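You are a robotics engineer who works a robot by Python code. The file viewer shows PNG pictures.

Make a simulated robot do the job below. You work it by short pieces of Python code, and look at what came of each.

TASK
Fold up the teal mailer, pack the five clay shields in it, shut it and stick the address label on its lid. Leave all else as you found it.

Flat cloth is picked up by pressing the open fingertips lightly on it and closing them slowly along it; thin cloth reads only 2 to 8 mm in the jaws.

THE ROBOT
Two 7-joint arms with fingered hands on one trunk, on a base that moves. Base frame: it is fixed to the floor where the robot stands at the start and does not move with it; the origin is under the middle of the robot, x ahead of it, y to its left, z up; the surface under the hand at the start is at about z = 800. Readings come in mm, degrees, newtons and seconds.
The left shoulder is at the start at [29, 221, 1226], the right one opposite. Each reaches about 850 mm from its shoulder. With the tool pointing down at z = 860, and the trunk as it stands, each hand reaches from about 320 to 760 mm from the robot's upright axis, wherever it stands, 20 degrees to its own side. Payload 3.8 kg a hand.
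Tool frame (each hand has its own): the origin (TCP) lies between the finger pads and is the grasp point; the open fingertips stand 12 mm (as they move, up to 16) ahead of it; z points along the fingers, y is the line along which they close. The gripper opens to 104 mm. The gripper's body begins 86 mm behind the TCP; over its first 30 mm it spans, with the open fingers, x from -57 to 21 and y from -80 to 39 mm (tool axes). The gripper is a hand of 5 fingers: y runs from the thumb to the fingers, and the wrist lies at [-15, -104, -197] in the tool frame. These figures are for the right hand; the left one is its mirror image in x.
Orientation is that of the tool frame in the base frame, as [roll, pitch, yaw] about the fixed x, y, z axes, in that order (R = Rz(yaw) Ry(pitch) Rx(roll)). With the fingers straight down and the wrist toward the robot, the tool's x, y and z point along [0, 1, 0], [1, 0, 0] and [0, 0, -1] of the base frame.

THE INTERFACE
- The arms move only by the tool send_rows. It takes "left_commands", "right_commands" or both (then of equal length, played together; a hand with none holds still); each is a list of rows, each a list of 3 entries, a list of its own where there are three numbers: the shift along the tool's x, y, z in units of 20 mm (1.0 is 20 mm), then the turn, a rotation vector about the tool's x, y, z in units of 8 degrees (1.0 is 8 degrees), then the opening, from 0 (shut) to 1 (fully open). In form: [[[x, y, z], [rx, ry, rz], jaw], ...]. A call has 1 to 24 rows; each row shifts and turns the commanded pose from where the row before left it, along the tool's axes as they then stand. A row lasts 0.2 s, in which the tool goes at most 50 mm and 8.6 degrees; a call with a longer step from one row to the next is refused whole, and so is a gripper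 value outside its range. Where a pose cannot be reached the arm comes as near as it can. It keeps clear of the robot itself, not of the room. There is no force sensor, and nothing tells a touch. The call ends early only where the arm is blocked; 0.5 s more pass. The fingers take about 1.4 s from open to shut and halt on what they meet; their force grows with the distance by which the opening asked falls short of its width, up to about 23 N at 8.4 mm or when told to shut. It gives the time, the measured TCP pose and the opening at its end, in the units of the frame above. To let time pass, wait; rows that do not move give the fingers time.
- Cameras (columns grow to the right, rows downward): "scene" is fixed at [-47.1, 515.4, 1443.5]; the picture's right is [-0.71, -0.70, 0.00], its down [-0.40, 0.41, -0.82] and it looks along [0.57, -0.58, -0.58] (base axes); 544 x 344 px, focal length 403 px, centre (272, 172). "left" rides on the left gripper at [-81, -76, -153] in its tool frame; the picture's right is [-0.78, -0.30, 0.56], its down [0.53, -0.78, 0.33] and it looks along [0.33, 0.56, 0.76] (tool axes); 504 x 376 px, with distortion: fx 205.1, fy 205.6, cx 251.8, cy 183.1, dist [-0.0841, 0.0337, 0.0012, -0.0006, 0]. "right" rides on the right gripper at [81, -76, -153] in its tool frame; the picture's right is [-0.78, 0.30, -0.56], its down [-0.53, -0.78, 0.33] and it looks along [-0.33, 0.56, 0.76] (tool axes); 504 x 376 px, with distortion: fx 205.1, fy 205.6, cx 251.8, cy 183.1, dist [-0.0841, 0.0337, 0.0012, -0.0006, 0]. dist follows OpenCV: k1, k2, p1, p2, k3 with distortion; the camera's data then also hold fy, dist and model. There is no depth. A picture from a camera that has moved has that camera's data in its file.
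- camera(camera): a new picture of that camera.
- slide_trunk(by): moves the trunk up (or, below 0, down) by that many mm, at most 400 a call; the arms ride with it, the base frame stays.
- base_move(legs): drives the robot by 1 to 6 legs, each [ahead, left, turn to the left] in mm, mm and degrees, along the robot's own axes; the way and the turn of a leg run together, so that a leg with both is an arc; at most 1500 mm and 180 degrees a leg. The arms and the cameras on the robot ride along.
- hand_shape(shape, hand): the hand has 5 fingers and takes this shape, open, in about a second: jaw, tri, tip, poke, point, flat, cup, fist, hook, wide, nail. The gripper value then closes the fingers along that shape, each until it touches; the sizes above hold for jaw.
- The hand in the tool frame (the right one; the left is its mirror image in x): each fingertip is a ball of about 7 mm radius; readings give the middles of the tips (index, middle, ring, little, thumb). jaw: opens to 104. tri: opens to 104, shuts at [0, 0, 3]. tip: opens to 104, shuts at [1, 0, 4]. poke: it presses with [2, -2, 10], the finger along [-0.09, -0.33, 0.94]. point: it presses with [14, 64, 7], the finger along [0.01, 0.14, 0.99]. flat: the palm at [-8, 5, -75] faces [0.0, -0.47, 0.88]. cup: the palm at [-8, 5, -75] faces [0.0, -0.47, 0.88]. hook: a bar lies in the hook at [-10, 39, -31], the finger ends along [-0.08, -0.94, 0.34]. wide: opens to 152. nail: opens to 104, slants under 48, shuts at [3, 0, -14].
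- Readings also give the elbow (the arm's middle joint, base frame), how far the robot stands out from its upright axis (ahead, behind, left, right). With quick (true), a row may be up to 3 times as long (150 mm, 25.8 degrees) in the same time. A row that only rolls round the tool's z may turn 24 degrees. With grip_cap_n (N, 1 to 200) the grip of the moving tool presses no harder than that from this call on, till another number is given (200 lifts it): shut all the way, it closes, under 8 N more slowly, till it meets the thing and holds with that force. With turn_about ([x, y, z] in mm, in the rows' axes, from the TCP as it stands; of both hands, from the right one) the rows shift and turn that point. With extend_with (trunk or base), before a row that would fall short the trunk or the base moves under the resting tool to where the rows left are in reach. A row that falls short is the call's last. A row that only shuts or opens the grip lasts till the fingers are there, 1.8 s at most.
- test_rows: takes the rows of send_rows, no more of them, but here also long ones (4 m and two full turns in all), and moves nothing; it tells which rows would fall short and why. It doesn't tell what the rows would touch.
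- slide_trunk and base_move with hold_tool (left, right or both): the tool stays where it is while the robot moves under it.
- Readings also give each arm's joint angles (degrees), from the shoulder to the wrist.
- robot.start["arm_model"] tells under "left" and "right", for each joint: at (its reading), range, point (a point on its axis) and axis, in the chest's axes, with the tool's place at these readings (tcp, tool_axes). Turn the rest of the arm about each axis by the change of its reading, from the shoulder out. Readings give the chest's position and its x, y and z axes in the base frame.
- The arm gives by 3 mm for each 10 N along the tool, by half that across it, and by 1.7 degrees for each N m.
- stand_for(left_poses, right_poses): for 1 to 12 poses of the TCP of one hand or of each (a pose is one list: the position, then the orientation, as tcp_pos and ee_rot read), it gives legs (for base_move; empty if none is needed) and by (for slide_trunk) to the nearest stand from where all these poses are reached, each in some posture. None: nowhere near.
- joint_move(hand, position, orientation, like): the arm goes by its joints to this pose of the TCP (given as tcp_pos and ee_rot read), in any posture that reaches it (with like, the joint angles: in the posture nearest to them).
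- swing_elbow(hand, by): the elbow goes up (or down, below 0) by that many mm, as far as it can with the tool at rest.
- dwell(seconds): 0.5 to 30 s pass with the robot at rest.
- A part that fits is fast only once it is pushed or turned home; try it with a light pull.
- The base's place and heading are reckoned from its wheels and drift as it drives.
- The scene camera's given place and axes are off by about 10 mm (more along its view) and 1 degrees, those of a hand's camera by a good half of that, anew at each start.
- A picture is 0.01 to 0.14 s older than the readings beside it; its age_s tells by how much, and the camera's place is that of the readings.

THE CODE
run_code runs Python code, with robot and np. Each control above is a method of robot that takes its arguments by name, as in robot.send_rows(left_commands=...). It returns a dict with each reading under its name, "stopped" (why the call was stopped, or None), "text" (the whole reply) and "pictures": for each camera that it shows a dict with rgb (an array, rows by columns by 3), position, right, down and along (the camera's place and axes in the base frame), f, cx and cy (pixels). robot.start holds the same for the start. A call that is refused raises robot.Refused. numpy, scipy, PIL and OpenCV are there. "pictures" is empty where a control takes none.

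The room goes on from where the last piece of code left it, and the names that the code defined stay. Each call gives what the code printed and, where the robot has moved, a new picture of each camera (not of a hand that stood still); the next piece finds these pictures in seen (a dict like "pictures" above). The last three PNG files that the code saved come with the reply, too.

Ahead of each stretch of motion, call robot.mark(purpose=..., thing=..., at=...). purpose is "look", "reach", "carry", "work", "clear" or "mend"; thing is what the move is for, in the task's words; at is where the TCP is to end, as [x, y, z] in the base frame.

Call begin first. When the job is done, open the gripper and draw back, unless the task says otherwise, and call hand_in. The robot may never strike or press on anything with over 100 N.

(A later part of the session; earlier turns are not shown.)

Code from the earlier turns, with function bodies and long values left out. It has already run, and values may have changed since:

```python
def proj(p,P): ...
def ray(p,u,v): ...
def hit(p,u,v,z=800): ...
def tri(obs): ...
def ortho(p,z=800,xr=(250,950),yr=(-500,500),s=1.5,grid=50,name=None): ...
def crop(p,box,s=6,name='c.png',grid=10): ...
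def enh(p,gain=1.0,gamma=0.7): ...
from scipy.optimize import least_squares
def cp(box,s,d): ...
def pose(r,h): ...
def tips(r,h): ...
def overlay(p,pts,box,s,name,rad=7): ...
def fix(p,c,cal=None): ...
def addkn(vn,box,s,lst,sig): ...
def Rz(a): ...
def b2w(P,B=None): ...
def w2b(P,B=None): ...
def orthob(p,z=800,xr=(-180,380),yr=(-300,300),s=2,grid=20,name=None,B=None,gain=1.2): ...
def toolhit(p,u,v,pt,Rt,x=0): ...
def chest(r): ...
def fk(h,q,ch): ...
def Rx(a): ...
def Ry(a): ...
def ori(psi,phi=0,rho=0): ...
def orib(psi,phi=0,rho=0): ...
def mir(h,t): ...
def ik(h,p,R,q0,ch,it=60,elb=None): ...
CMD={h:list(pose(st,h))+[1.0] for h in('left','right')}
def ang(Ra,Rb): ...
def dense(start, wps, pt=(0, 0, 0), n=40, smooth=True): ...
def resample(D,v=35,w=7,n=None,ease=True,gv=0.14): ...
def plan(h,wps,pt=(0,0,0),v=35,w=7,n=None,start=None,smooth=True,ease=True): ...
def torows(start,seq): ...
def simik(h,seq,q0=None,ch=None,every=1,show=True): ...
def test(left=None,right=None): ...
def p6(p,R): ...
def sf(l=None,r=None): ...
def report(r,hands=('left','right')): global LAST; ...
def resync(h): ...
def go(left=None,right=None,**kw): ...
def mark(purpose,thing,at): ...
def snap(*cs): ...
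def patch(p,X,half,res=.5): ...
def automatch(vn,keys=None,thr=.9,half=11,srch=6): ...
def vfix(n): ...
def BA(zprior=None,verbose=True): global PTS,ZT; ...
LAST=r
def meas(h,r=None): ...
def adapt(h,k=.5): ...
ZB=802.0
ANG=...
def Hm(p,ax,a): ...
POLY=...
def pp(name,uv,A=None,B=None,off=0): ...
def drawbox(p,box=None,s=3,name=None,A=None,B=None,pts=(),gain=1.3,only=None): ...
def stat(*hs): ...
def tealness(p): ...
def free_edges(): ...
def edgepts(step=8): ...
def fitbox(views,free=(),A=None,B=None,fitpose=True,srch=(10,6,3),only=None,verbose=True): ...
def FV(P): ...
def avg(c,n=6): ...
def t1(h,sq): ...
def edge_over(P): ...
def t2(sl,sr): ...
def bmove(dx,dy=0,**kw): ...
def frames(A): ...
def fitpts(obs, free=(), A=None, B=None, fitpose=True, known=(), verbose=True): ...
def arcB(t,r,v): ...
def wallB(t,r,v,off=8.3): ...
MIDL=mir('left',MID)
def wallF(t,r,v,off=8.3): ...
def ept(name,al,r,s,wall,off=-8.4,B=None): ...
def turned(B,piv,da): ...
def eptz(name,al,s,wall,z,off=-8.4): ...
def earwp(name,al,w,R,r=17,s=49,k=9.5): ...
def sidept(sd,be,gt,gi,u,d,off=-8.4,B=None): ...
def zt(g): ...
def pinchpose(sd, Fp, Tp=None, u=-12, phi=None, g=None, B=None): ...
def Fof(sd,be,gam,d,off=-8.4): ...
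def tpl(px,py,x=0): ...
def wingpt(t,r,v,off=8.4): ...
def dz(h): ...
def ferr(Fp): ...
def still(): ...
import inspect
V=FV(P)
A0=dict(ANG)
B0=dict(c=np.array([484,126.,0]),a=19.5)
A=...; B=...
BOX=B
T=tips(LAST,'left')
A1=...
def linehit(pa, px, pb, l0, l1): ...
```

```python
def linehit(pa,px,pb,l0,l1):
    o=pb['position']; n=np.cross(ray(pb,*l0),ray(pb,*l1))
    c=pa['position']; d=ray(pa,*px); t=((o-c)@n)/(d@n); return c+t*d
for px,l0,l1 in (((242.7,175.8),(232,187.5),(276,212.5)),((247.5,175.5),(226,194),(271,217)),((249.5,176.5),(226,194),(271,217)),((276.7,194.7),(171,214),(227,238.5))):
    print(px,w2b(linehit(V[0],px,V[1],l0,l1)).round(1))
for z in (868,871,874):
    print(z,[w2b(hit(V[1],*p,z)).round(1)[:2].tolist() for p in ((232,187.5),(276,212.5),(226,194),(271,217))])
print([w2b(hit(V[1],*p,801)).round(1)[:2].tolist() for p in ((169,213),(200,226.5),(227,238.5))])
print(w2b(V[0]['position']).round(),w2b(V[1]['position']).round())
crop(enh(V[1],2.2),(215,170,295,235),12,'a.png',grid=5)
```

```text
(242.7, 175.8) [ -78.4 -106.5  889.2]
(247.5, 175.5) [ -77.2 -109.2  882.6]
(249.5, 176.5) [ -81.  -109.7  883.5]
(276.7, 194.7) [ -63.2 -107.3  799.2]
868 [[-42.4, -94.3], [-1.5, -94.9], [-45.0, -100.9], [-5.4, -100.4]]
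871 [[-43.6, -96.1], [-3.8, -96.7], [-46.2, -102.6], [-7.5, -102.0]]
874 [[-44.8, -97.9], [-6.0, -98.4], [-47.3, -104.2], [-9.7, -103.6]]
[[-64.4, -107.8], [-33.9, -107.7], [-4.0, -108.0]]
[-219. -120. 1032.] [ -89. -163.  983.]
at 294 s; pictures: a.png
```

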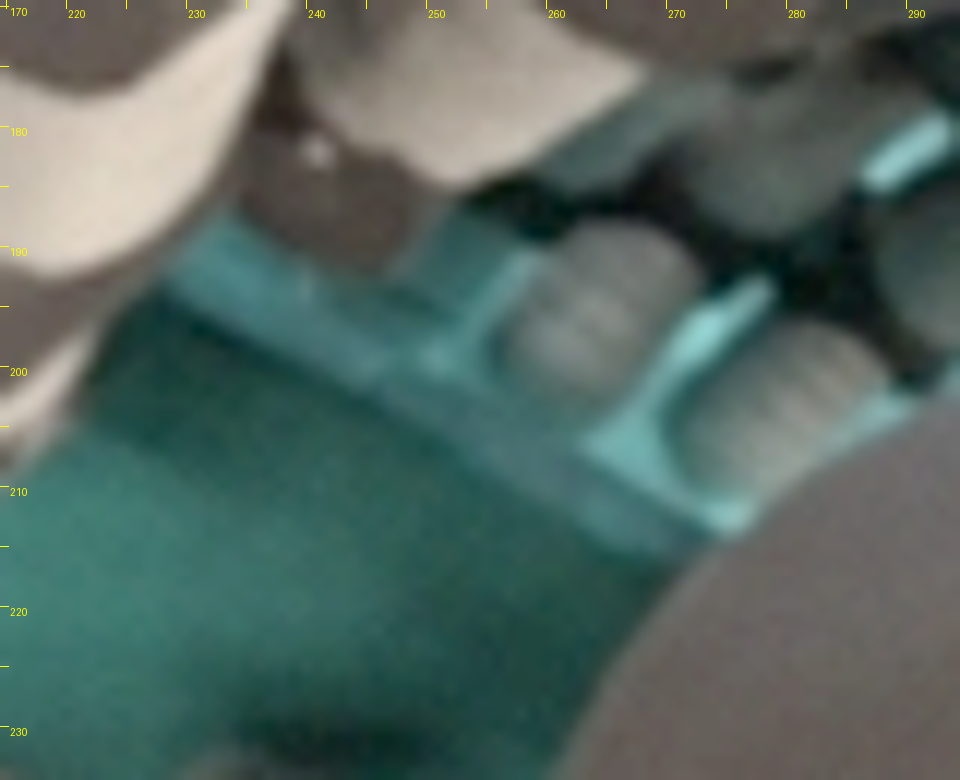

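```python
ANG.update(outR=89.6,topR=38,inR=109)
def wtips(g): 
    y=82.5-75*(1-g); z=-14+57*(1-g); return np.array([0,-y-.5,z]),np.array([-6,y-.5,z])
def twopt(Tb,Ib,rho,g=None):
    Tw,Iw=b2w(Tb),b2w(Ib); d=Iw-Tw
    if g is None: g=min(1,1-(82.5-np.sqrt(d@d-36)/2)/75)
    t,i=wtips(g); e=(i-t)/np.linalg.norm(i-t)
    f=lambda x: orib(x[0],x[1],rho)@e-d/np.linalg.norm(d)
    x=least_squares(f,[0,-5]).x; R=orib(x[0],x[1],rho)
    return (Tw-R@t,R,float(g)),x
CH={'idx':[(-6,82,-14),(-7,79,-35),(-8,67,-57),(-10,29,-78)],'th':[(0,-83,-14),(0,-66,-24.7),(0,-46,-52)],'ring':[(28,84,-18)],'lit':[(43,76,-35)]}
for nm,Tb,Ib,g in (('S1',(-80.3,92,872.5),(77,124,842),1),('S2',(-69.5,92,873),(88,124,842),1),('S3',(-69.5,92,873),(92,100,842),1),('S4',(-69.5,92,873),(74.5,99,842),None)):
    w,x=twopt(Tb,Ib,-35,g); print(nm,x.round(1),'g %.2f'%w[2],'tcp',w2b(w[0]).round())
    print({k:w2b(w[0]+np.array(v)@w[1].T).round().astype(int).tolist() for k,v in CH.items()})
H,x=twopt((-92,97,902),(66,132,878),-35,1); print(x)
wp=[(b2w((-58,-92,900)),orib(-27,0),1),(b2w((-58,-35,907)),orib(-45,-6,-4),1),(b2w((-15,45,915)),orib(-35,-10,-18),1),(H[0]+H[1]@MIDL,H[1],1)]
s=plan('left',wp,pt=MIDL,v=35,w=7); t2(s,None); simik('left',s)
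```

```text
S1 [ 21.8 -14.7] g 1.00 tcp [ -2. 102. 844.]
{'idx': [[79, 124, 842], [77, 136, 860], [66, 146, 880], [31, 148, 906]], 'th': [[-80, 92, 872], [-64, 102, 877], [-44, 123, 895]], 'ring': [[70, 153, 825]], 'lit': [[59, 173, 831]]}
S2 [ 21.9 -14.9] g 1.00 tcp [  9. 102. 844.]
{'idx': [[89, 124, 842], [87, 136, 860], [77, 146, 880], [42, 148, 906]], 'th': [[-70, 92, 873], [-53, 102, 878], [-33, 123, 895]], 'ring': [[81, 153, 825]], 'lit': [[69, 173, 832]]}
S3 [ 13.2 -14.8] g 1.00 tcp [ 10.  90. 845.]
{'idx': [[92, 100, 842], [92, 112, 860], [83, 123, 880], [49, 131, 906]], 'th': [[-70, 92, 873], [-52, 100, 878], [-29, 118, 895]], 'ring': [[89, 130, 825]], 'lit': [[80, 151, 832]]}
S4 [ 14.4 -16.6] g 0.88 tcp [  1.  94. 850.]
{'idx': [[84, 104, 845], [84, 115, 863], [76, 127, 884], [42, 135, 910]], 'th': [[-77, 95, 880], [-59, 103, 885], [-36, 121, 902]], 'ring': [[80, 133, 828]], 'lit': [[71, 155, 835]]}
[ 21.04148391 -11.81001452]
16 ['every row is in reach']
0 [405.  13. 891.] q [ 74.  36. -88. 133.  32. -93.  87.] e0.0 elb [ 307.  369. 1079.] wr [ 302.   40. 1089.]
1 [396.  28. 908.] q [ 76.  42. -86. 137.  37. -89.  82.] e0.0 elb [ 295.  392. 1091.] wr [ 301.   63. 1107.]
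2 [388.  52. 913.] q [ 76.  51. -84. 140.  43. -81.  74.] e0.0 elb [ 268.  427. 1104.] wr [ 306.  100. 1115.]
3 [384.  81. 917.] q [ 77.  60. -83. 142.  51. -72.  62.] e0.0 elb [ 234.  459. 1120.] wr [ 316.  140. 1122.]
4 [386. 112. 922.] q [ 76.  70. -80. 141.  59. -65.  55.] e0.0 elb [ 195.  484. 1134.] wr [ 328.  183. 1126.]
5 [391. 145. 928.] q [ 76.  78. -79. 140.  69. -58.  49.] e0.0 elb [ 156.  500. 1148.] wr [ 340.  228. 1129.]
6 [397. 174. 932.] q [ 76.  85. -78. 136.  79. -54.  43.] e0.0 elb [ 127.  508. 1159.] wr [ 352.  269. 1129.]
7 [400. 185. 931.] q [ 75.  88. -78. 138.  76. -50.  48.] e0.0 elb [ 110.  511. 1165.] wr [ 343.  282. 1124.]
8 [403. 196. 928.] q [ 74.  91. -79. 138.  73. -47.  55.] e0.0 elb [  95.  513. 1170.] wr [ 334.  292. 1118.]
9 [407. 206. 924.] q [ 73.  94. -80. 139.  69. -44.  62.] e0.0 elb [  83.  513. 1174.] wr [ 326.  300. 1110.]
10 [411. 214. 918.] q [ 72.  96. -82. 140.  63. -42.  71.] e0.0 elb [  75.  514. 1177.] wr [ 319.  306. 1101.]
11 [415. 221. 911.] q [ 71.  96. -84. 140.  56. -40.  81.] e0.0 elb [  71.  514. 1178.] wr [ 313.  308. 1090.]
12 [420. 225. 903.] q [ 70.  96. -86. 140.  48. -40.  93.] e0.0 elb [  71.  514. 1177.] wr [ 307.  307. 1078.]
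13 [426. 227. 894.] q [ 69.  95. -88. 140.  39. -41. 105.] e0.0 elb [  75.  514. 1173.] wr [ 303.  302. 1065.]
14 [432. 227. 883.] q [ 68.  93. -90. 140.  31. -43. 118.] e0.0 elb [  84.  513. 1167.] wr [ 300.  293. 1051.]
15 [435. 226. 877.] q [ 68.  92. -91. 140.  27. -45. 124.] e0.0 elb [  91.  513. 1163.] wr [ 299.  287. 1044.]
at 294 s; pictures: scene
```

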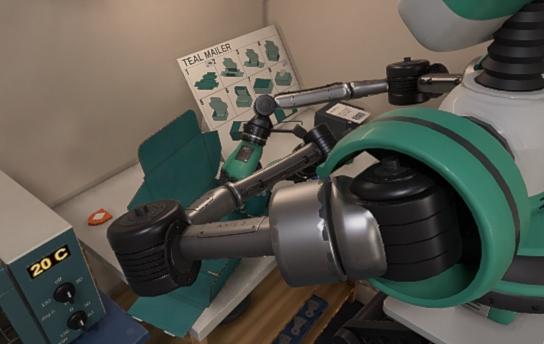

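```python
from matplotlib.path import Path as MP
def pdist(name,X,A=None):
    # distance of world points to a panel (mid-plane polygon)
    T=frames(A or ANG)[name]; q=(w2b(X)-[0,0,ZB]-T[:3,3])@T[:3,:3]; pl=np.array(POLY[name]); q=np.atleast_2d(q)
    a=pl; b=np.roll(pl,-1,0); d=b-a; t=np.clip((((q[:,None,:2]-a)*d).sum(2))/(d*d).sum(1),0,1)
    e=np.linalg.norm(q[:,None,:2]-(a+t[...,None]*d),axis=2).min(1)
    import cv2
    ins=np.array([cv2.pointPolygonTest(pl.astype(np.float32),(float(x),float(y)),False)>0 for x,y in q[:,:2]])
    return np.hypot(np.where(ins,0,e),q[:,2])
def chain(pts,n=8): 
    pts=np.array(pts,float); return np.vstack([np.linspace(pts[i],pts[i+1],n) for i in range(len(pts)-1)]) if len(pts)>1 else pts
def wchain(g):
    k=(1-g)/.3
    J={'idx':[(-6,58,2.3),(-7,54,-16),(-8,47,-38),(-10,29,-78)],'th':[(0,-60,2),(0,-51,-16),(0,-39,-51)]}
    out={n:np.array(CH[n])*(1-k)+np.array(J[n])*k for n in J}; out['mid']=out['idx']+[17,0,2]; return out
for rho in (-45,-52):
  for nm,Tb,Ib,g,fb in (('S1',(-80.3,97,872.5),(77,122,845),1,(82,79)),('S2',(-69.5,97,873),(88,122,845),1,(91,79)),('S3',(-69.5,97,873),(92,100,845),1,(91,79)),('S4',(-69.5,97,873),(74.5,99,845),None,(91,90))):
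    w,x=twopt(Tb,Ib,rho,g); A=dict(ANG,front=fb[0],back=fb[1])
    C={k:w[0]+chain(v)@w[1].T for k,v in wchain(w[2]).items()}
    print(rho,nm,x.round(1),'g %.2f'%w[2],{k+':'+n:round(pdist(n,C[k],A).min(),1) for k,n in (('idx','wingL'),('idx','back'),('idx','earBL'),('mid','wingL'),('th','front'),('th','earFL'))},'ring z',(w[0]+w[1]@CH['ring'][0])[2].round())
```

```text
Traceback (most recent call last):
  File "code125", line 1, in <module>
    from matplotlib.path import Path as MP
ModuleNotFoundError: No module named 'matplotlib'
at 294 s; pictures: none, as the robot has not moved
```

```python
import cv2
def pdist(name,X,A=None):
    T=frames(A or ANG)[name]; q=(w2b(X)-[0,0,ZB]-T[:3,3])@T[:3,:3]; pl=np.array(POLY[name]); q=np.atleast_2d(q)
    a=pl; b=np.roll(pl,-1,0); d=b-a; t=np.clip((((q[:,None,:2]-a)*d).sum(2))/(d*d).sum(1),0,1)
    e=np.linalg.norm(q[:,None,:2]-(a+t[...,None]*d),axis=2).min(1)
    ins=np.array([cv2.pointPolygonTest(pl.astype(np.float32),(float(x),float(y)),False)>0 for x,y in q[:,:2]])
    return np.hypot(np.where(ins,0,e),q[:,2])
def chain(pts,n=8): 
    pts=np.array(pts,float); return np.vstack([np.linspace(pts[i],pts[i+1],n) for i in range(len(pts)-1)]) if len(pts)>1 else pts
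def wchain(g):
    k=(1-g)/.3
    J={'idx':[(-6,58,2.3),(-7,54,-16),(-8,47,-38),(-10,29,-78)],'th':[(0,-60,2),(0,-51,-16),(0,-39,-51)]}
    out={n:np.array(CH[n])*(1-k)+np.array(J[n])*k for n in J}; out['mid']=out['idx']+[17,0,2]; return out
for rho in (-45,-52):
  for nm,Tb,Ib,g,fb in (('S1',(-80.3,97,872.5),(77,122,845),1,(82,79)),('S2',(-69.5,97,873),(88,122,845),1,(91,79)),('S3',(-69.5,97,873),(92,100,845),1,(91,79)),('S4',(-69.5,97,873),(74.5,99,845),None,(91,90))):
    w,x=twopt(Tb,Ib,rho,g); A=dict(ANG,front=fb[0],back=fb[1])
    C={k:w[0]+chain(v)@w[1].T for k,v in wchain(w[2]).items()}
    print(rho,nm,x.round(1),'g %.2f'%w[2],{k+':'+n:round(float(pdist(n,C[k],A).min()),1) for k,n in (('idx','wingL'),('idx','back'),('idx','earBL'),('mid','wingL'),('th','front'),('th','earFL'))},'ring z',(w[0]+w[1]@CH['ring'][0])[2].round())
```

```text
-45 S1 [ 22.  -16.1] g 1.00 {'idx:wingL': 26.1, 'idx:back': 18.3, 'idx:earBL': 18.3, 'mid:wingL': 43.0, 'th:front': 5.7, 'th:earFL': 9.9} ring z 823.0
-45 S2 [ 22.2 -16.3] g 1.00 {'idx:wingL': 23.2, 'idx:back': 23.6, 'idx:earBL': 23.6, 'mid:wingL': 39.8, 'th:front': 5.4, 'th:earFL': 9.8} ring z 823.0
-45 S3 [ 14.1 -16.1] g 1.00 {'idx:wingL': 7.4, 'idx:back': 16.2, 'idx:earBL': 16.2, 'mid:wingL': 24.1, 'th:front': 5.4, 'th:earFL': 10.2} ring z 823.0
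-45 S4 [ 15.5 -18.1] g 0.88 {'idx:wingL': 8.0, 'idx:back': 6.9, 'idx:earBL': 6.9, 'mid:wingL': 24.7, 'th:front': 5.9, 'th:earFL': 10.5} ring z 826.0
-52 S1 [ 25.3 -18.8] g 1.00 {'idx:wingL': 29.5, 'idx:back': 18.3, 'idx:earBL': 18.3, 'mid:wingL': 46.3, 'th:front': 5.6, 'th:earFL': 9.5} ring z 820.0
-52 S2 [ 25.6 -19.1] g 1.00 {'idx:wingL': 27.5, 'idx:back': 23.6, 'idx:earBL': 23.6, 'mid:wingL': 44.0, 'th:front': 5.3, 'th:earFL': 9.4} ring z 820.0
-52 S3 [ 17.4 -18.9] g 1.00 {'idx:wingL': 12.8, 'idx:back': 16.4, 'idx:earBL': 16.4, 'mid:wingL': 29.6, 'th:front': 5.3, 'th:earFL': 9.9} ring z 820.0
-52 S4 [ 19.2 -21.3] g 0.88 {'idx:wingL': 13.6, 'idx:back': 6.7, 'idx:earBL': 6.7, 'mid:wingL': 30.5, 'th:front': 5.8, 'th:earFL': 9.9} ring z 822.0
at 294 s; pictures: none, as the robot has not moved
```

```python
H,x=twopt((-98,104,930),(58,138,905),-48,1); print(x)
wp=[(b2w((-58,-92,898)),orib(-27,0),1),(b2w((-58,-35,907)),orib(-45,-6,-4),1),(b2w((-15,45,920)),orib(-32,-11,-20),1),(H[0]+H[1]@MIDL,H[1],1)]
s=plan('left',wp,pt=MIDL,v=35,w=7.5); t2(s,None); q=simik('left',s,every=4)
JT=np.array([[-6,58,2],[11,59,4],[28,61,0],[43,57,-19],[0,-60,1]])
print([round(float(min(pdist(n,p+JT@R_.T).min() for n in('front','earBL','earFL','back','lid','wingL')))) for p,R_,g in s])
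S1,_=twopt((-82,97,872.5),(77,122,844),-50,1); S2,_=twopt((-71.5,97,873),(88,122,844),-50,1); S3,_=twopt((-71.5,97,873),(92,100,844),-50,1); S4,_=twopt((-71.5,97,873),(74.5,99,844),-50)
s2=plan('left',[S1,S2,S3,S4],start=H,v=12); t2(s+s2,None); simik('left',s2,q0=q,every=3)
```

```text
[ 25.52586932 -15.76711124]
16 ['every row is in reach']
0 [404.  14. 891.] q [ 74.  36. -88. 133.  32. -93.  87.] e0.0 elb [ 307.  369. 1079.] wr [ 302.   40. 1088.]
4 [386. 116. 925.] q [ 77.  71. -80. 141.  61. -64.  55.] e0.0 elb [ 189.  487. 1137.] wr [ 330.  190. 1129.]
8 [403. 196. 936.] q [ 73.  94. -79. 138.  77. -43.  54.] e0.0 elb [  83.  513. 1175.] wr [ 331.  304. 1117.]
12 [417. 227. 923.] q [ 71. 103. -89. 141.  51. -27.  94.] e0.0 elb [  40.  511. 1189.] wr [ 292.  332. 1075.]
15 [428. 227. 906.] q [  78.  101. -105.  142.   16.  -30.  136.] e0.0 elb [  45.  512. 1174.] wr [ 273.  315. 1041.]
[26, 37, 40, 43, 53, 68, 80, 68, 59, 49, 42, 38, 35, 32, 25, 21]
24 ['every row is in reach']
0 [428. 227. 900.] q [  78.  100. -106.  142.   14.  -30.  138.] e0.0 elb [  49.  513. 1173.] wr [ 273.  315. 1035.]
3 [433. 222. 867.] q [  78.   95. -111.  137.    2.  -27.  148.] e0.0 elb [  71.  513. 1163.] wr [ 279.  316. 1000.]
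6 [455. 224. 847.] q [  79.   90. -112.  129.   -2.  -22.  153.] e0.0 elb [  97.  512. 1154.] wr [303. 326. 977.]
9 [452. 216. 851.] q [  81.   90. -113.  126.   17.  -14.  131.] e0.0 elb [  98.  512. 1155.] wr [319. 339. 982.]
at 294 s; pictures: scene
```

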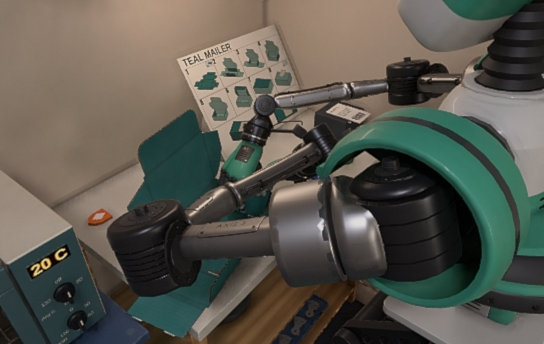

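```python
H,x=twopt((-96,114,928),(60,138,905),-47,1); print(x)
wp=[(b2w((-58,-92,898)),orib(-27,0),1),(b2w((-58,-35,907)),orib(-45,-6,-4),1),(b2w((-15,45,920)),orib(-32,-11,-20),1),(H[0]+H[1]@MIDL,H[1],1)]
s=plan('left',wp,pt=MIDL,v=35,w=7.5)
mark('mend','teal mailer: hold the front and back walls upright',H[0])
r=go(s,None)
r=robot.hand_shape(shape='wide',hand='left'); CMD['left'][2]=1.0; report(r)
S0,x=twopt((-84,110,881),(73,125,853),-49,1); print(x)
s=plan('left',[S0],v=20); t2(s,None)
mark('mend','teal mailer: hold the front and back walls upright',S0[0])
r=go(s,None); stat()
P=snap(); V=FV(P)
A,B=fitbox(V,free=('front','back'),srch=(6,3),only=['front','back','lid','tuck','wingL','wingR','earFL','outL','inL','base'])
T=tips(LAST,'left')
drawbox(V[0],None,2,'a.png',A=A,B=B,pts=T,gain=1.6)
drawbox(V[1],(180,0,400,170),5,'b.png',A=A,B=B,pts=T,gain=1.6)
drawbox(V[2],(110,150,300,344),5,'c.png',A=A,B=B,pts=T,gain=1.3)
```

```text
[ 20.87518891 -14.51126238]
left t 298.5 tcp [428.1 233.3 904. ] err [-0.8  0.  -0.6] rot [ 0.1 -0.3  0.1] gap 101.1 q [  79.  101. -104.  140.   22.  -26.  128.] elb [  42.  512. 1176.]
right t 298.5 tcp [508.6  35.5 831.3] err [0.4 2.  1.7] rot [ 0.6 -0.2  0.1] gap 36.7 q [ 76.  23. -84.  77. 104. -61. -61.] elb [ 331. -309. 1078.]
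["left joints allow a turn about the tool's z of: [40.0, -120.0]"]
left t 299.4 tcp [428.3 233.8 904. ] err [-0.6  0.5 -0.6] rot [ 0.1 -0.3  0.1] gap 148.5 q [  79.  101. -104.  140.   22.  -26.  128.] elb [  42.  512. 1176.]
right t 299.4 tcp [508.7  35.6 831.2] err [0.5 2.1 1.6] rot [ 0.6 -0.2  0.1] gap 36.6 q [ 76.  23. -84.  77. 104. -61. -61.] elb [ 331. -309. 1078.]
[ 20.55657278 -17.96587166]
4 ['every row is in reach']
left t 300.7 tcp [443.  228.2 856.3] err [ 0.2 -0.3  0.8] rot [ 0.1 -0.  -0. ] gap 151.1 q [  78.   93. -111.  131.    8.  -19.  140.] elb [  81.  513. 1160.]
right t 300.7 tcp [508.7  35.4 831. ] err [0.5 1.9 1.4] rot [ 0.6 -0.2  0.1] gap 37.5 q [ 76.  23. -84.  77. 104. -61. -61.] elb [ 331. -309. 1078.]
["left joints allow a turn about the tool's z of: [0.0, -160.0]"]
left defl [-0.7 -0.7  0.5] tips [[79.0, 125.6, 853.1], [75.2, 134.5, 839.5], [-83.7, 110.9, 882.2]] tool [[-6.0, 83.1, -14.4], [10.6, 83.2, -12.7], [0.4, -82.7, -15.3]]
right defl [1.1 1.3 1.8] tips [[-10.6, -69.1, 827.2], [5.3, -67.9, 828.9], [-9.8, -116.8, 829.4]] tool [[5.5, 25.8, 4.0], [-10.2, 28.4, 2.4], [0.3, -21.6, 1.4]]
n [60, 74, 161] med 0.49 c [485.2 128.1] a 19.30 {'front': np.float64(82.7), 'back': np.float64(79.5)}
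at 301 s; pictures: scene, left, a.png, b.png, c.png
```

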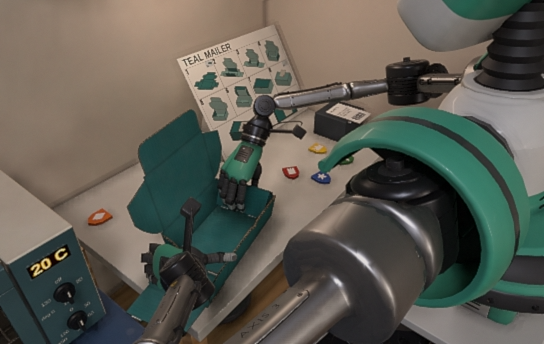

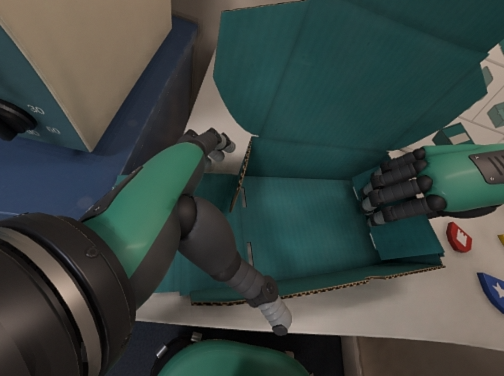

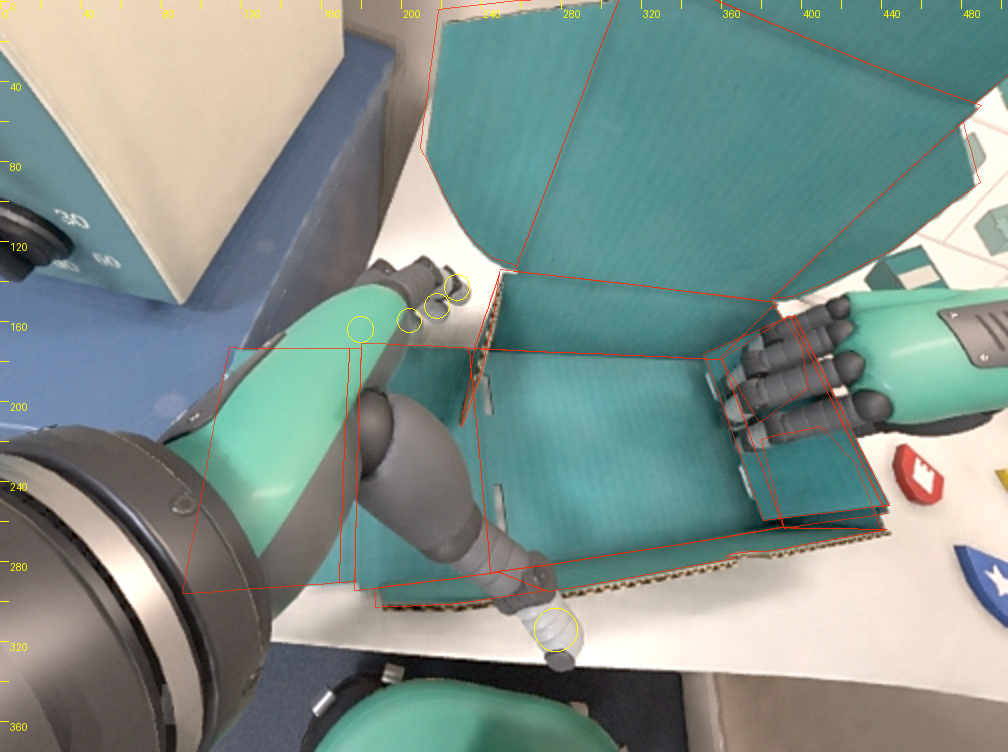

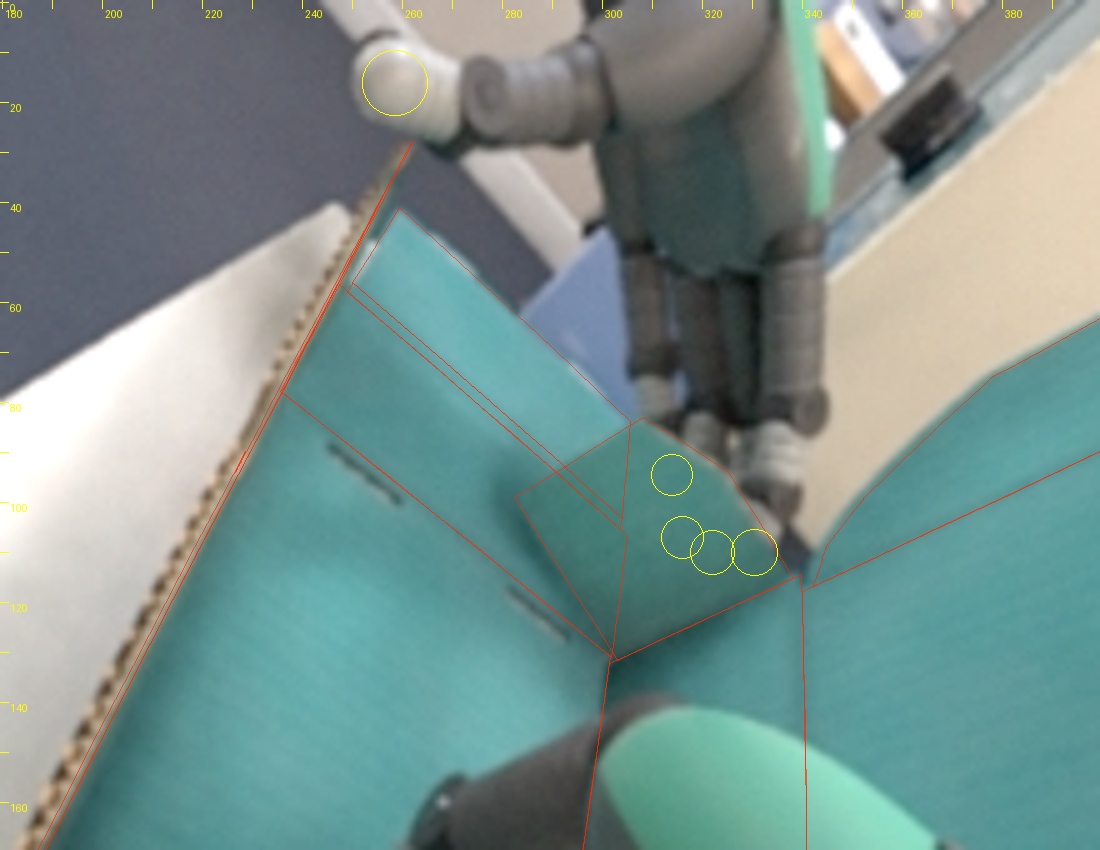

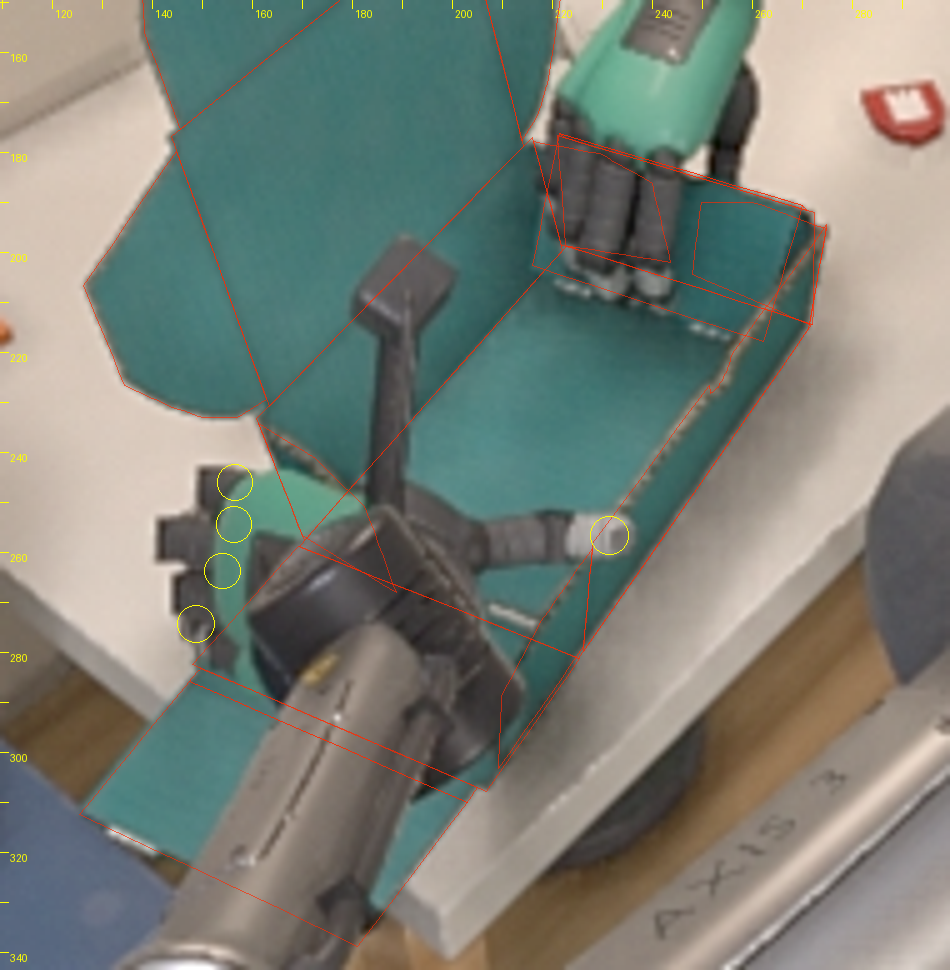

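```python
BOX=dict(c=np.array([484.6,128.0,0]),a=19.5); ANG.update(front=82.5,back=79.3)
S1,_=twopt((-83.5,110,872),(75,124,844),-50,1); S2,_=twopt((-73.5,110,872.5),(85,123,844),-50,1); S3,x=twopt((-73.5,109,872.5),(88,99,844),-50,1); print(x,w2b(S3[0]+S3[1]@wtips(1)[1]))
s1=plan('left',[S1],v=4); s2=plan('left',[S2,S3],start=S1,v=6,w=3)
rr=plan('right',[pinchpose('R',(60,830),(118.5,827),u=-9)],n=3)
sl=s1+[s1[-1]]*3+s2; sr=[tuple(CMD['right'])]*len(s1)+rr
t2(sl,sr)
mark('mend','teal mailer: hold the front and back walls upright',S3[0])
r=go(sl,sr); stat()
P=snap(); V=FV(P)
A,B=fitbox(V,free=('front','back'),A=dict(ANG,front=89),srch=(6,3),only=['front','back','lid','tuck','wingL','wingR','earFL','outL','inL','base'])
T=tips(LAST,'left')
drawbox(V[0],None,2,'a.png',A=A,B=B,pts=T,gain=1.6)
drawbox(V[1],(140,0,400,260),4,'b.png',A=A,B=B,pts=T,gain=1.6)
drawbox(V[2],(110,150,300,344),5,'c.png',A=A,B=B,pts=T,gain=1.3)
```

```text
[ 11.9611802  -18.26277834] [ 88.79523684  98.95075881 843.85966395]
13 ['every row is in reach']
left t 304.6 tcp [459.9 219.2 846.6] err [ 1.8 -0.2 -0.6] rot [-0.1 -0.   0.1] gap 151.1 q [  80.   88. -111.  122.   33.   -9.  112.] elb [ 104.  514. 1154.]
right t 304.6 tcp [506.5  42.3 835.9] err [0.6 1.3 0.5] rot [ 0.1  0.  -0.2] gap 41.2 q [ 75.  21. -82.  74. 107. -65. -68.] elb [ 337. -300. 1072.]
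["left joints allow a turn about the tool's z of: [0.0, -170.0]", "right joints allow a turn about the tool's z of: [230.0, -70.0]"]
left defl [ 0.9 -0.7 -0.2] tips [[91.5, 98.6, 843.2], [89.1, 107.7, 829.4], [-73.1, 109.3, 872.5]] tool [[-6.0, 83.1, -14.4], [10.6, 83.2, -12.7], [0.4, -84.3, -15.1]]
right defl [ 0.1  0.7 -0.2] tips [[-13.5, -60.1, 832.6], [2.3, -59.6, 835.0], [-8.1, -114.0, 830.8]] tool [[5.6, 27.8, 4.8], [-10.2, 28.4, 2.4], [0.0, -26.1, 3.7]]
n [55, 69, 155] med 0.51 c [482.5 131.2] a 19.83 {'front': np.float64(83.8), 'back': np.float64(79.0)}
at 305 s; pictures: scene, right, left, a.png, b.png, c.png
```

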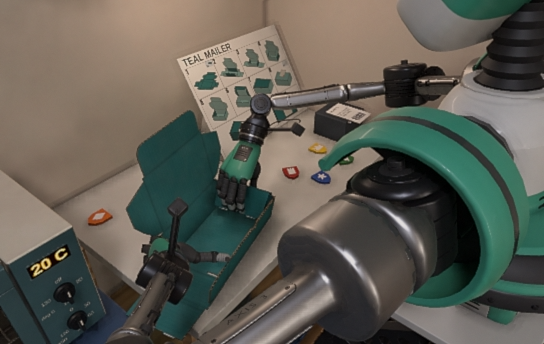

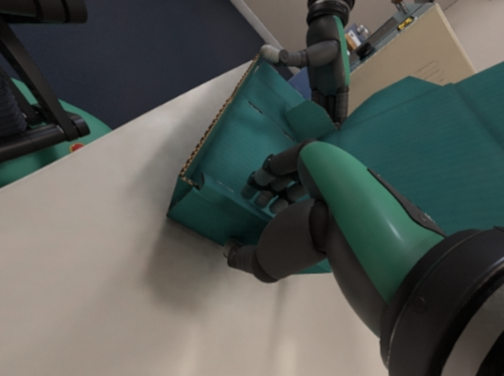

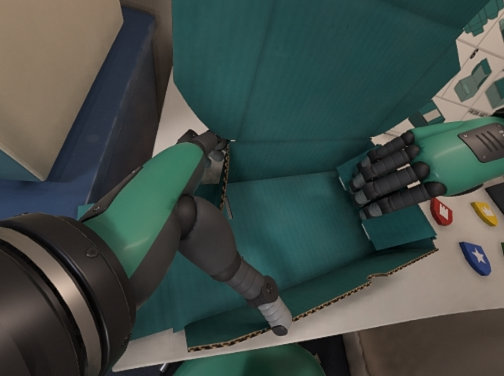

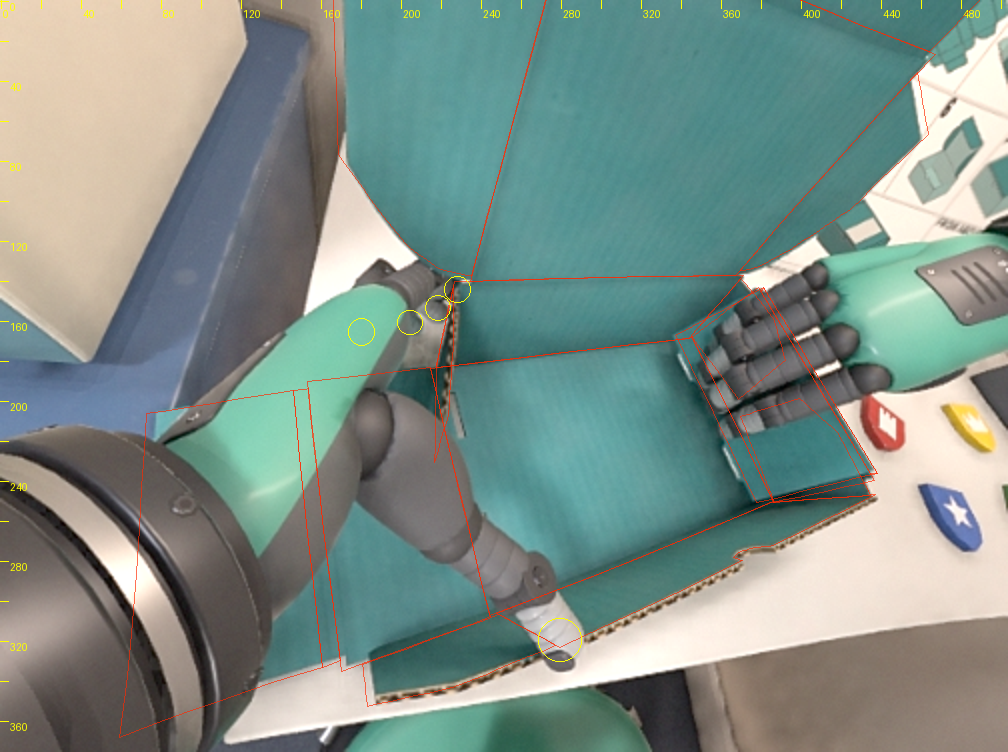

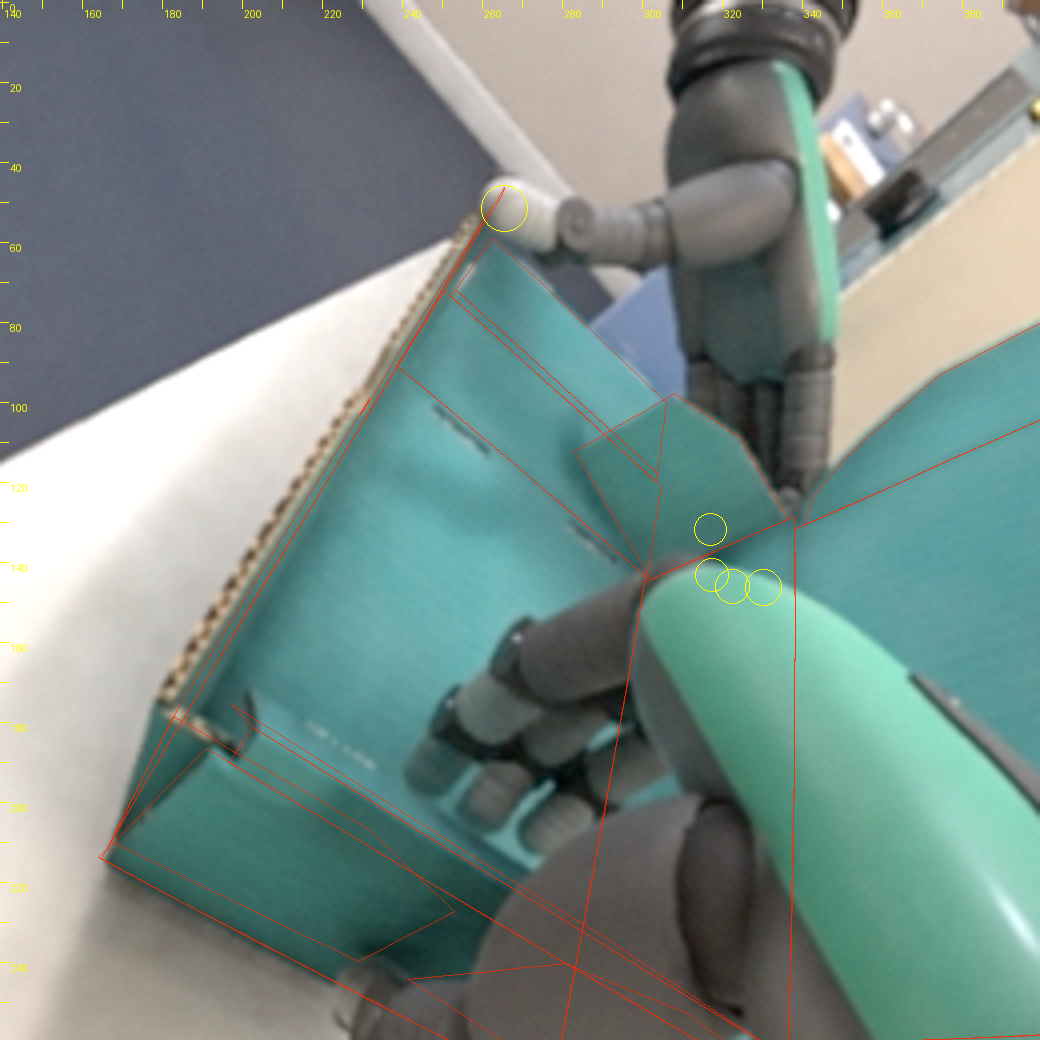

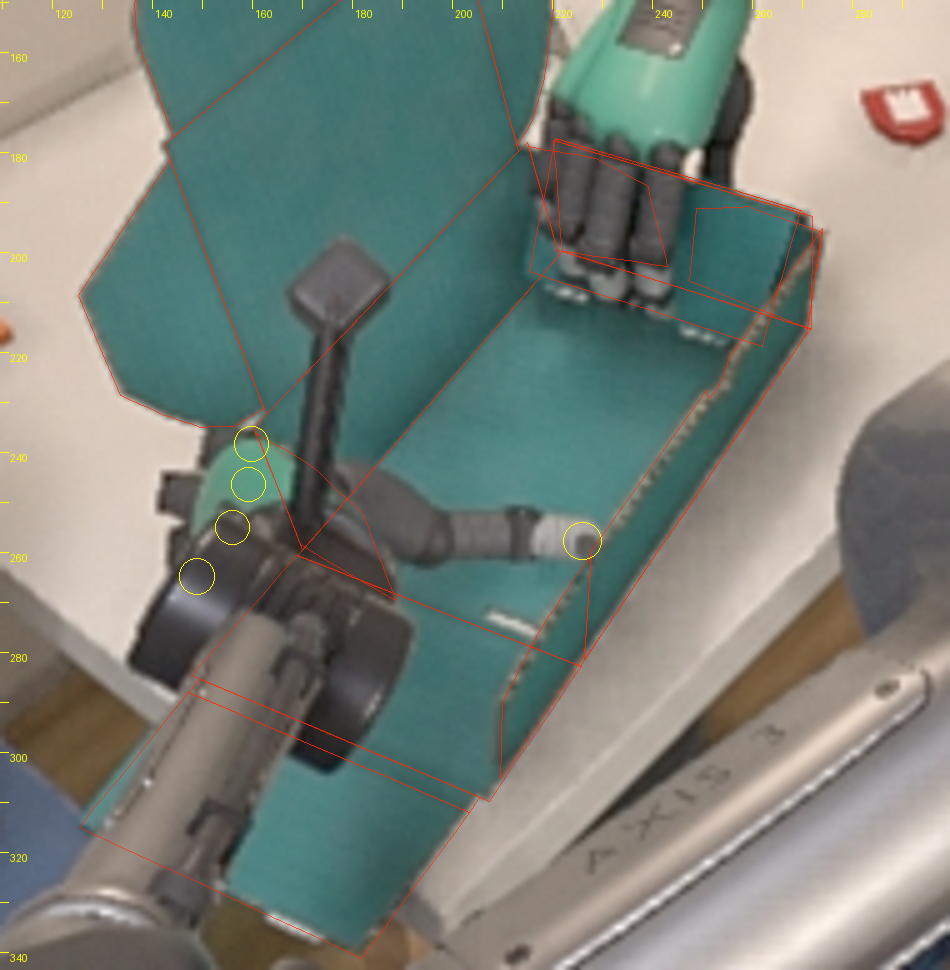

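```python
BOX=dict(c=np.array([483.2,130.6,0]),a=19.7)
stat('left')
SA,_=twopt((-83.5,110,873),(81,100,844),-50,1); SB,_=twopt((-83.5,110,867),(81,100,844),-50,1); SC,x=twopt((-73.5,110,868),(73,100,844),-50); print(x,SC[2])
s=plan('left',[SA,SB],v=5,w=2)+plan('left',[SC],start=SB,n=5)
mark('mend','teal mailer: hold the front and back walls upright',SC[0])
r=go(s,None); stat()
P=snap(); V=FV(P)
A,B=fitbox(V,free=('front','back'),A=dict(ANG,front=88,back=87),srch=(8,5,3),only=['front','back','lid','tuck','wingL','wingR','earFL','outL','inL','base'])
T=tips(LAST,'left')
drawbox(V[0],None,2,'a.png',A=A,B=B,pts=T,gain=1.6)
drawbox(V[1],(140,0,400,260),4,'b.png',A=A,B=B,pts=T,gain=1.6)
drawbox(V[2],(110,100,300,344),4,'c.png',A=A,B=B,pts=T,gain=1.3)
```

```text
left defl [ 0.9 -0.7 -0.2] tips [[92.3, 95.4, 843.2], [90.0, 104.5, 829.4], [-72.3, 106.6, 872.5]] tool [[-6.0, 83.1, -14.4], [10.6, 83.2, -12.7], [0.4, -84.3, -15.1]]
[ 11.06729538 -17.412125  ] 0.8911216989967589
left t 307.1 tcp [448.7 224.3 849.3] err [ 0.7 -0.8  0.5] rot [-0.1  0.1 -0. ] gap 144.1 q [  78.   91. -109.  124.   33.   -8.  111.] elb [  94.  510. 1157.]
right t 307.1 tcp [506.2  42.3 836.2] err [0.3 1.3 0.8] rot [ 0.1  0.  -0.2] gap 41.1 q [ 75.  21. -82.  74. 108. -65. -68.] elb [ 337. -300. 1072.]
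["left joints allow a turn about the tool's z of: [0.0, -170.0]"]
left defl [ 0.2 -0.3  0.1] tips [[75.8, 100.2, 844.7], [75.5, 111.2, 831.0], [-74.9, 108.5, 870.8]] tool [[-5.8, 76.1, -9.3], [11.6, 77.9, -9.4], [-1.8, -77.1, -8.4]]
right defl [0.1 0.8 0.5] tips [[-13.8, -63.3, 834.2], [2.3, -62.5, 835.3], [-8.3, -116.8, 831.1]] tool [[5.9, 27.4, 3.4], [-10.2, 28.4, 2.4], [0.0, -26.1, 3.7]]
n [62, 83, 161] med 0.55 c [481.3 131.3] a 20.99 {'front': np.float64(83.9), 'back': np.float64(83.3)}
at 307 s; pictures: scene, left, a.png, b.png, c.png
```

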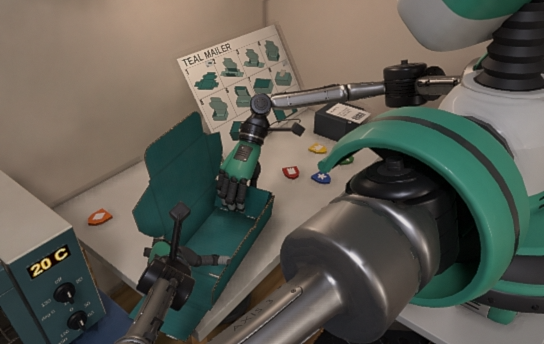

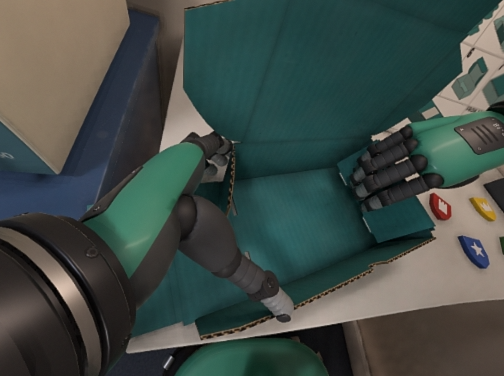

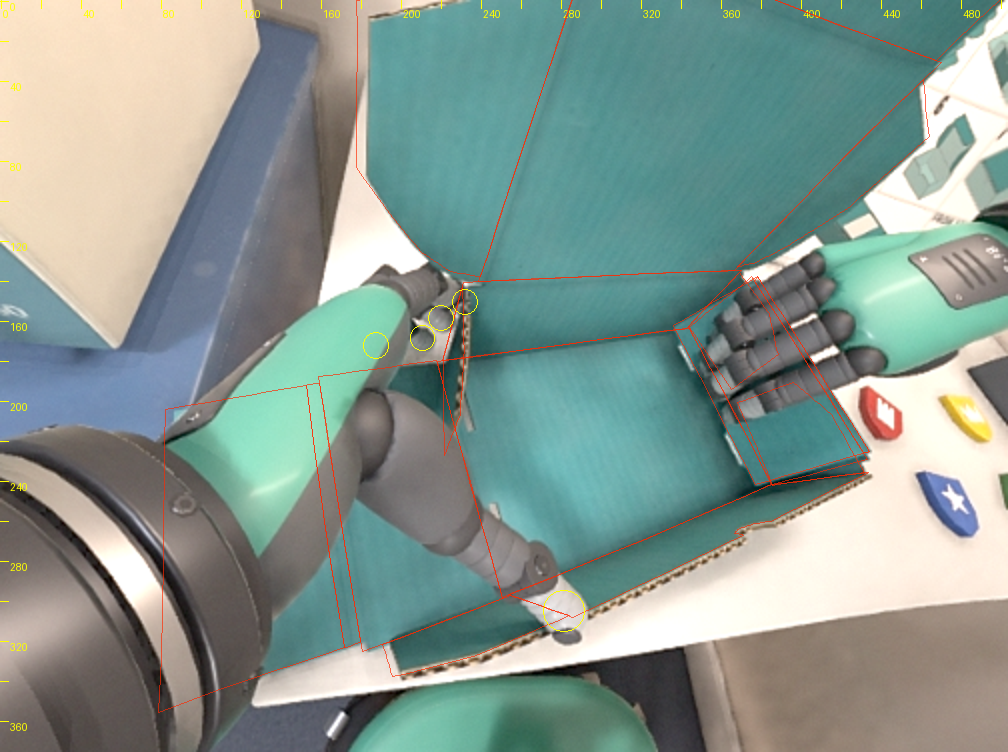

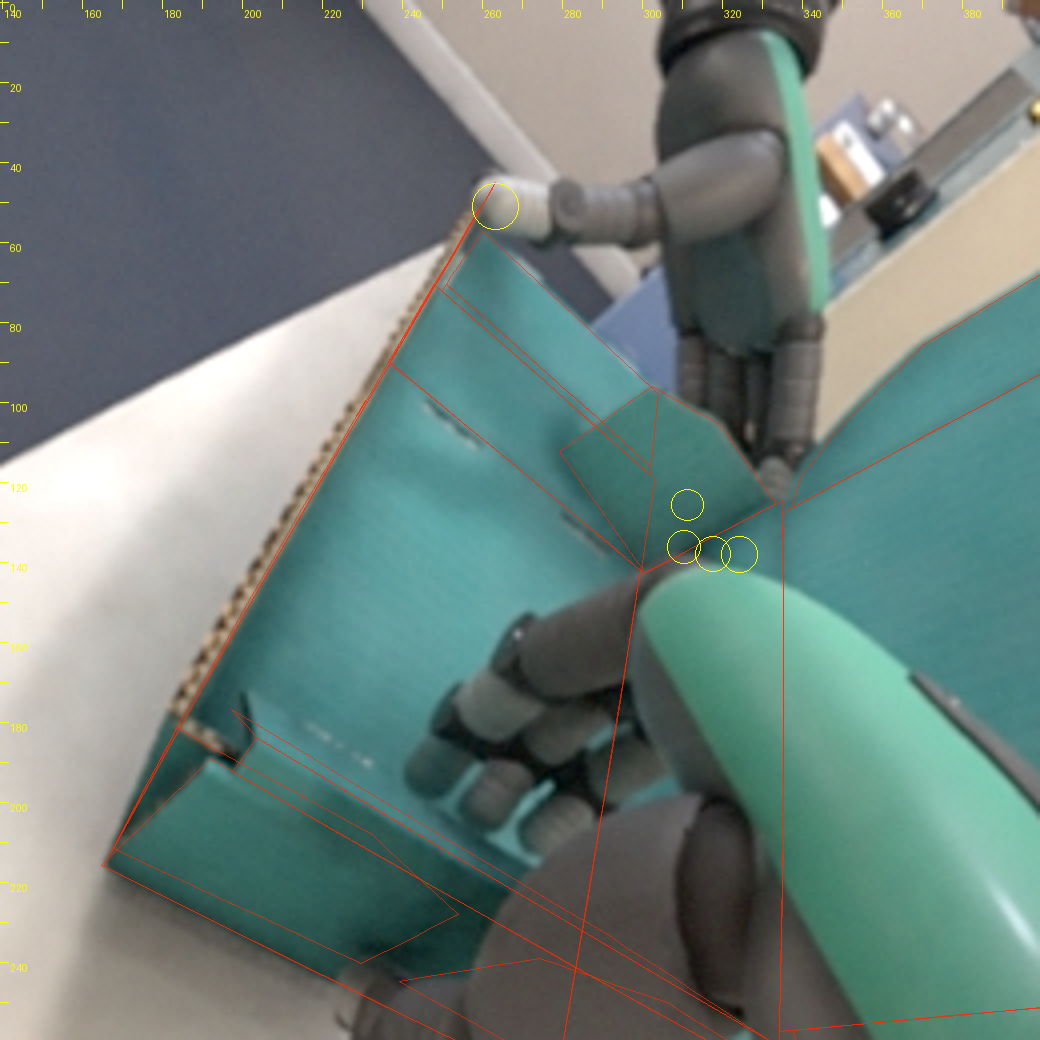

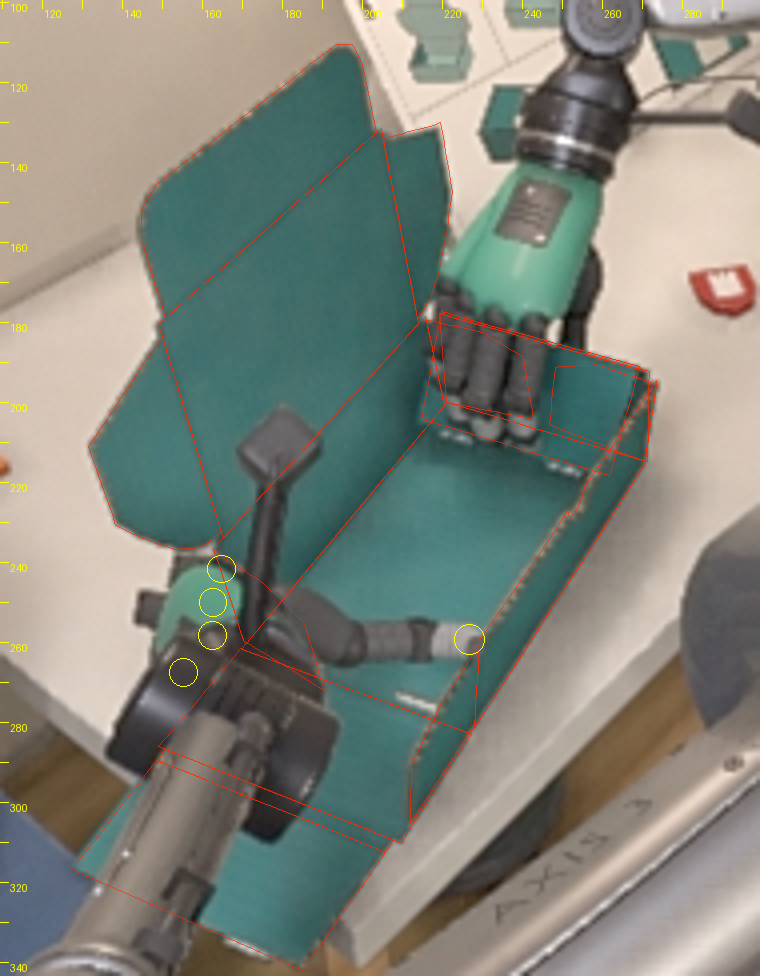

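```python
BOX=dict(c=np.array([481.5,131.2,0]),a=20.9); ANG.update(front=84,back=83.3)
stat('left')
I0=w2b(CMD['left'][0]+CMD['left'][1]@wtips(CMD['left'][2])[1]); print(I0)
def frI(Ib,tz,tv,g,rho=-50):
    t,i=wtips(g); L=np.linalg.norm(i-t); du=np.sqrt(L*L-(tz-Ib[2])**2-(tv-Ib[1])**2)
    return twopt((Ib[0]-du,tv,tz),Ib,rho,g)[0]
SA=frI(np.array([I0[0]+.5,I0[1],844]),875,107,1.0); SB=frI(np.array([I0[0],I0[1],844]),861,107,1.0); SC=frI(np.array([I0[0]-3,I0[1],844]),860,107,.9)
s=plan('left',[SA],n=3)+plan('left',[SB],start=SA,n=4)+plan('left',[SC],start=SB,n=5)
t2(s,None)
mark('mend','teal mailer: hold the front and back walls upright',SC[0])
r=go(s,None); stat()
P=snap(); V=FV(P)
A,B=fitbox(V,free=('front','back'),A=dict(ANG,front=88,back=87),srch=(8,5,3),only=['front','back','lid','tuck','wingL','wingR','earFL','outL','inL','base'])
T=tips(LAST,'left')
drawbox(V[0],None,2,'a.png',A=A,B=B,pts=T,gain=1.6)
drawbox(V[1],(140,0,400,260),4,'b.png',A=A,B=B,pts=T,gain=1.6)
drawbox(V[2],(110,100,300,344),4,'c.png',A=A,B=B,pts=T,gain=1.3)
```

```text
left defl [ 0.2 -0.3  0.1] tips [[79.3, 97.4, 844.7], [79.1, 108.4, 831.0], [-71.3, 108.8, 870.8]] tool [[-5.8, 76.1, -9.3], [11.6, 77.9, -9.4], [-1.8, -77.1, -8.4]]
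[ 76.45233668  97.28229437 843.99999999]
12 ['every row is in reach']
left t 310.0 tcp [443.4 219.9 844.6] err [-1.6 -1.9  0.2] rot [-0.7  0.6 -0.3] gap 148.3 q [  77.   90. -111.  126.    0.  -10.  142.] elb [  95.  510. 1155.]
right t 310.0 tcp [505.1  41.5 835.4] err [-0.8  0.5 -0. ] rot [ 0.1 -0.1 -0.2] gap 40.7 q [ 75.  21. -82.  74. 108. -65. -68.] elb [ 337. -300. 1072.]
["left joints allow a turn about the tool's z of: [0.0, 0.0]"]
left defl [-2.5 -0.4  0.5] tips [[74.1, 97.9, 844.4], [75.2, 107.3, 831.5], [-84.0, 105.9, 871.1]] tool [[-5.9, 77.0, -11.2], [9.9, 79.6, -10.6], [-7.3, -83.5, -13.3]]
right defl [-0.6  0.9  1.1] tips [[-15.1, -64.5, 833.4], [1.0, -64.0, 834.5], [-10.7, -118.1, 830.3]] tool [[5.9, 27.4, 3.4], [-10.2, 28.4, 2.4], [0.0, -26.1, 3.7]]
n [70, 73, 162] med 0.58 c [477.8 129. ] a 22.62 {'front': np.float64(-274.8), 'back': np.float64(83.1)}
at 310 s; pictures: scene, left, a.png, b.png, c.png
```

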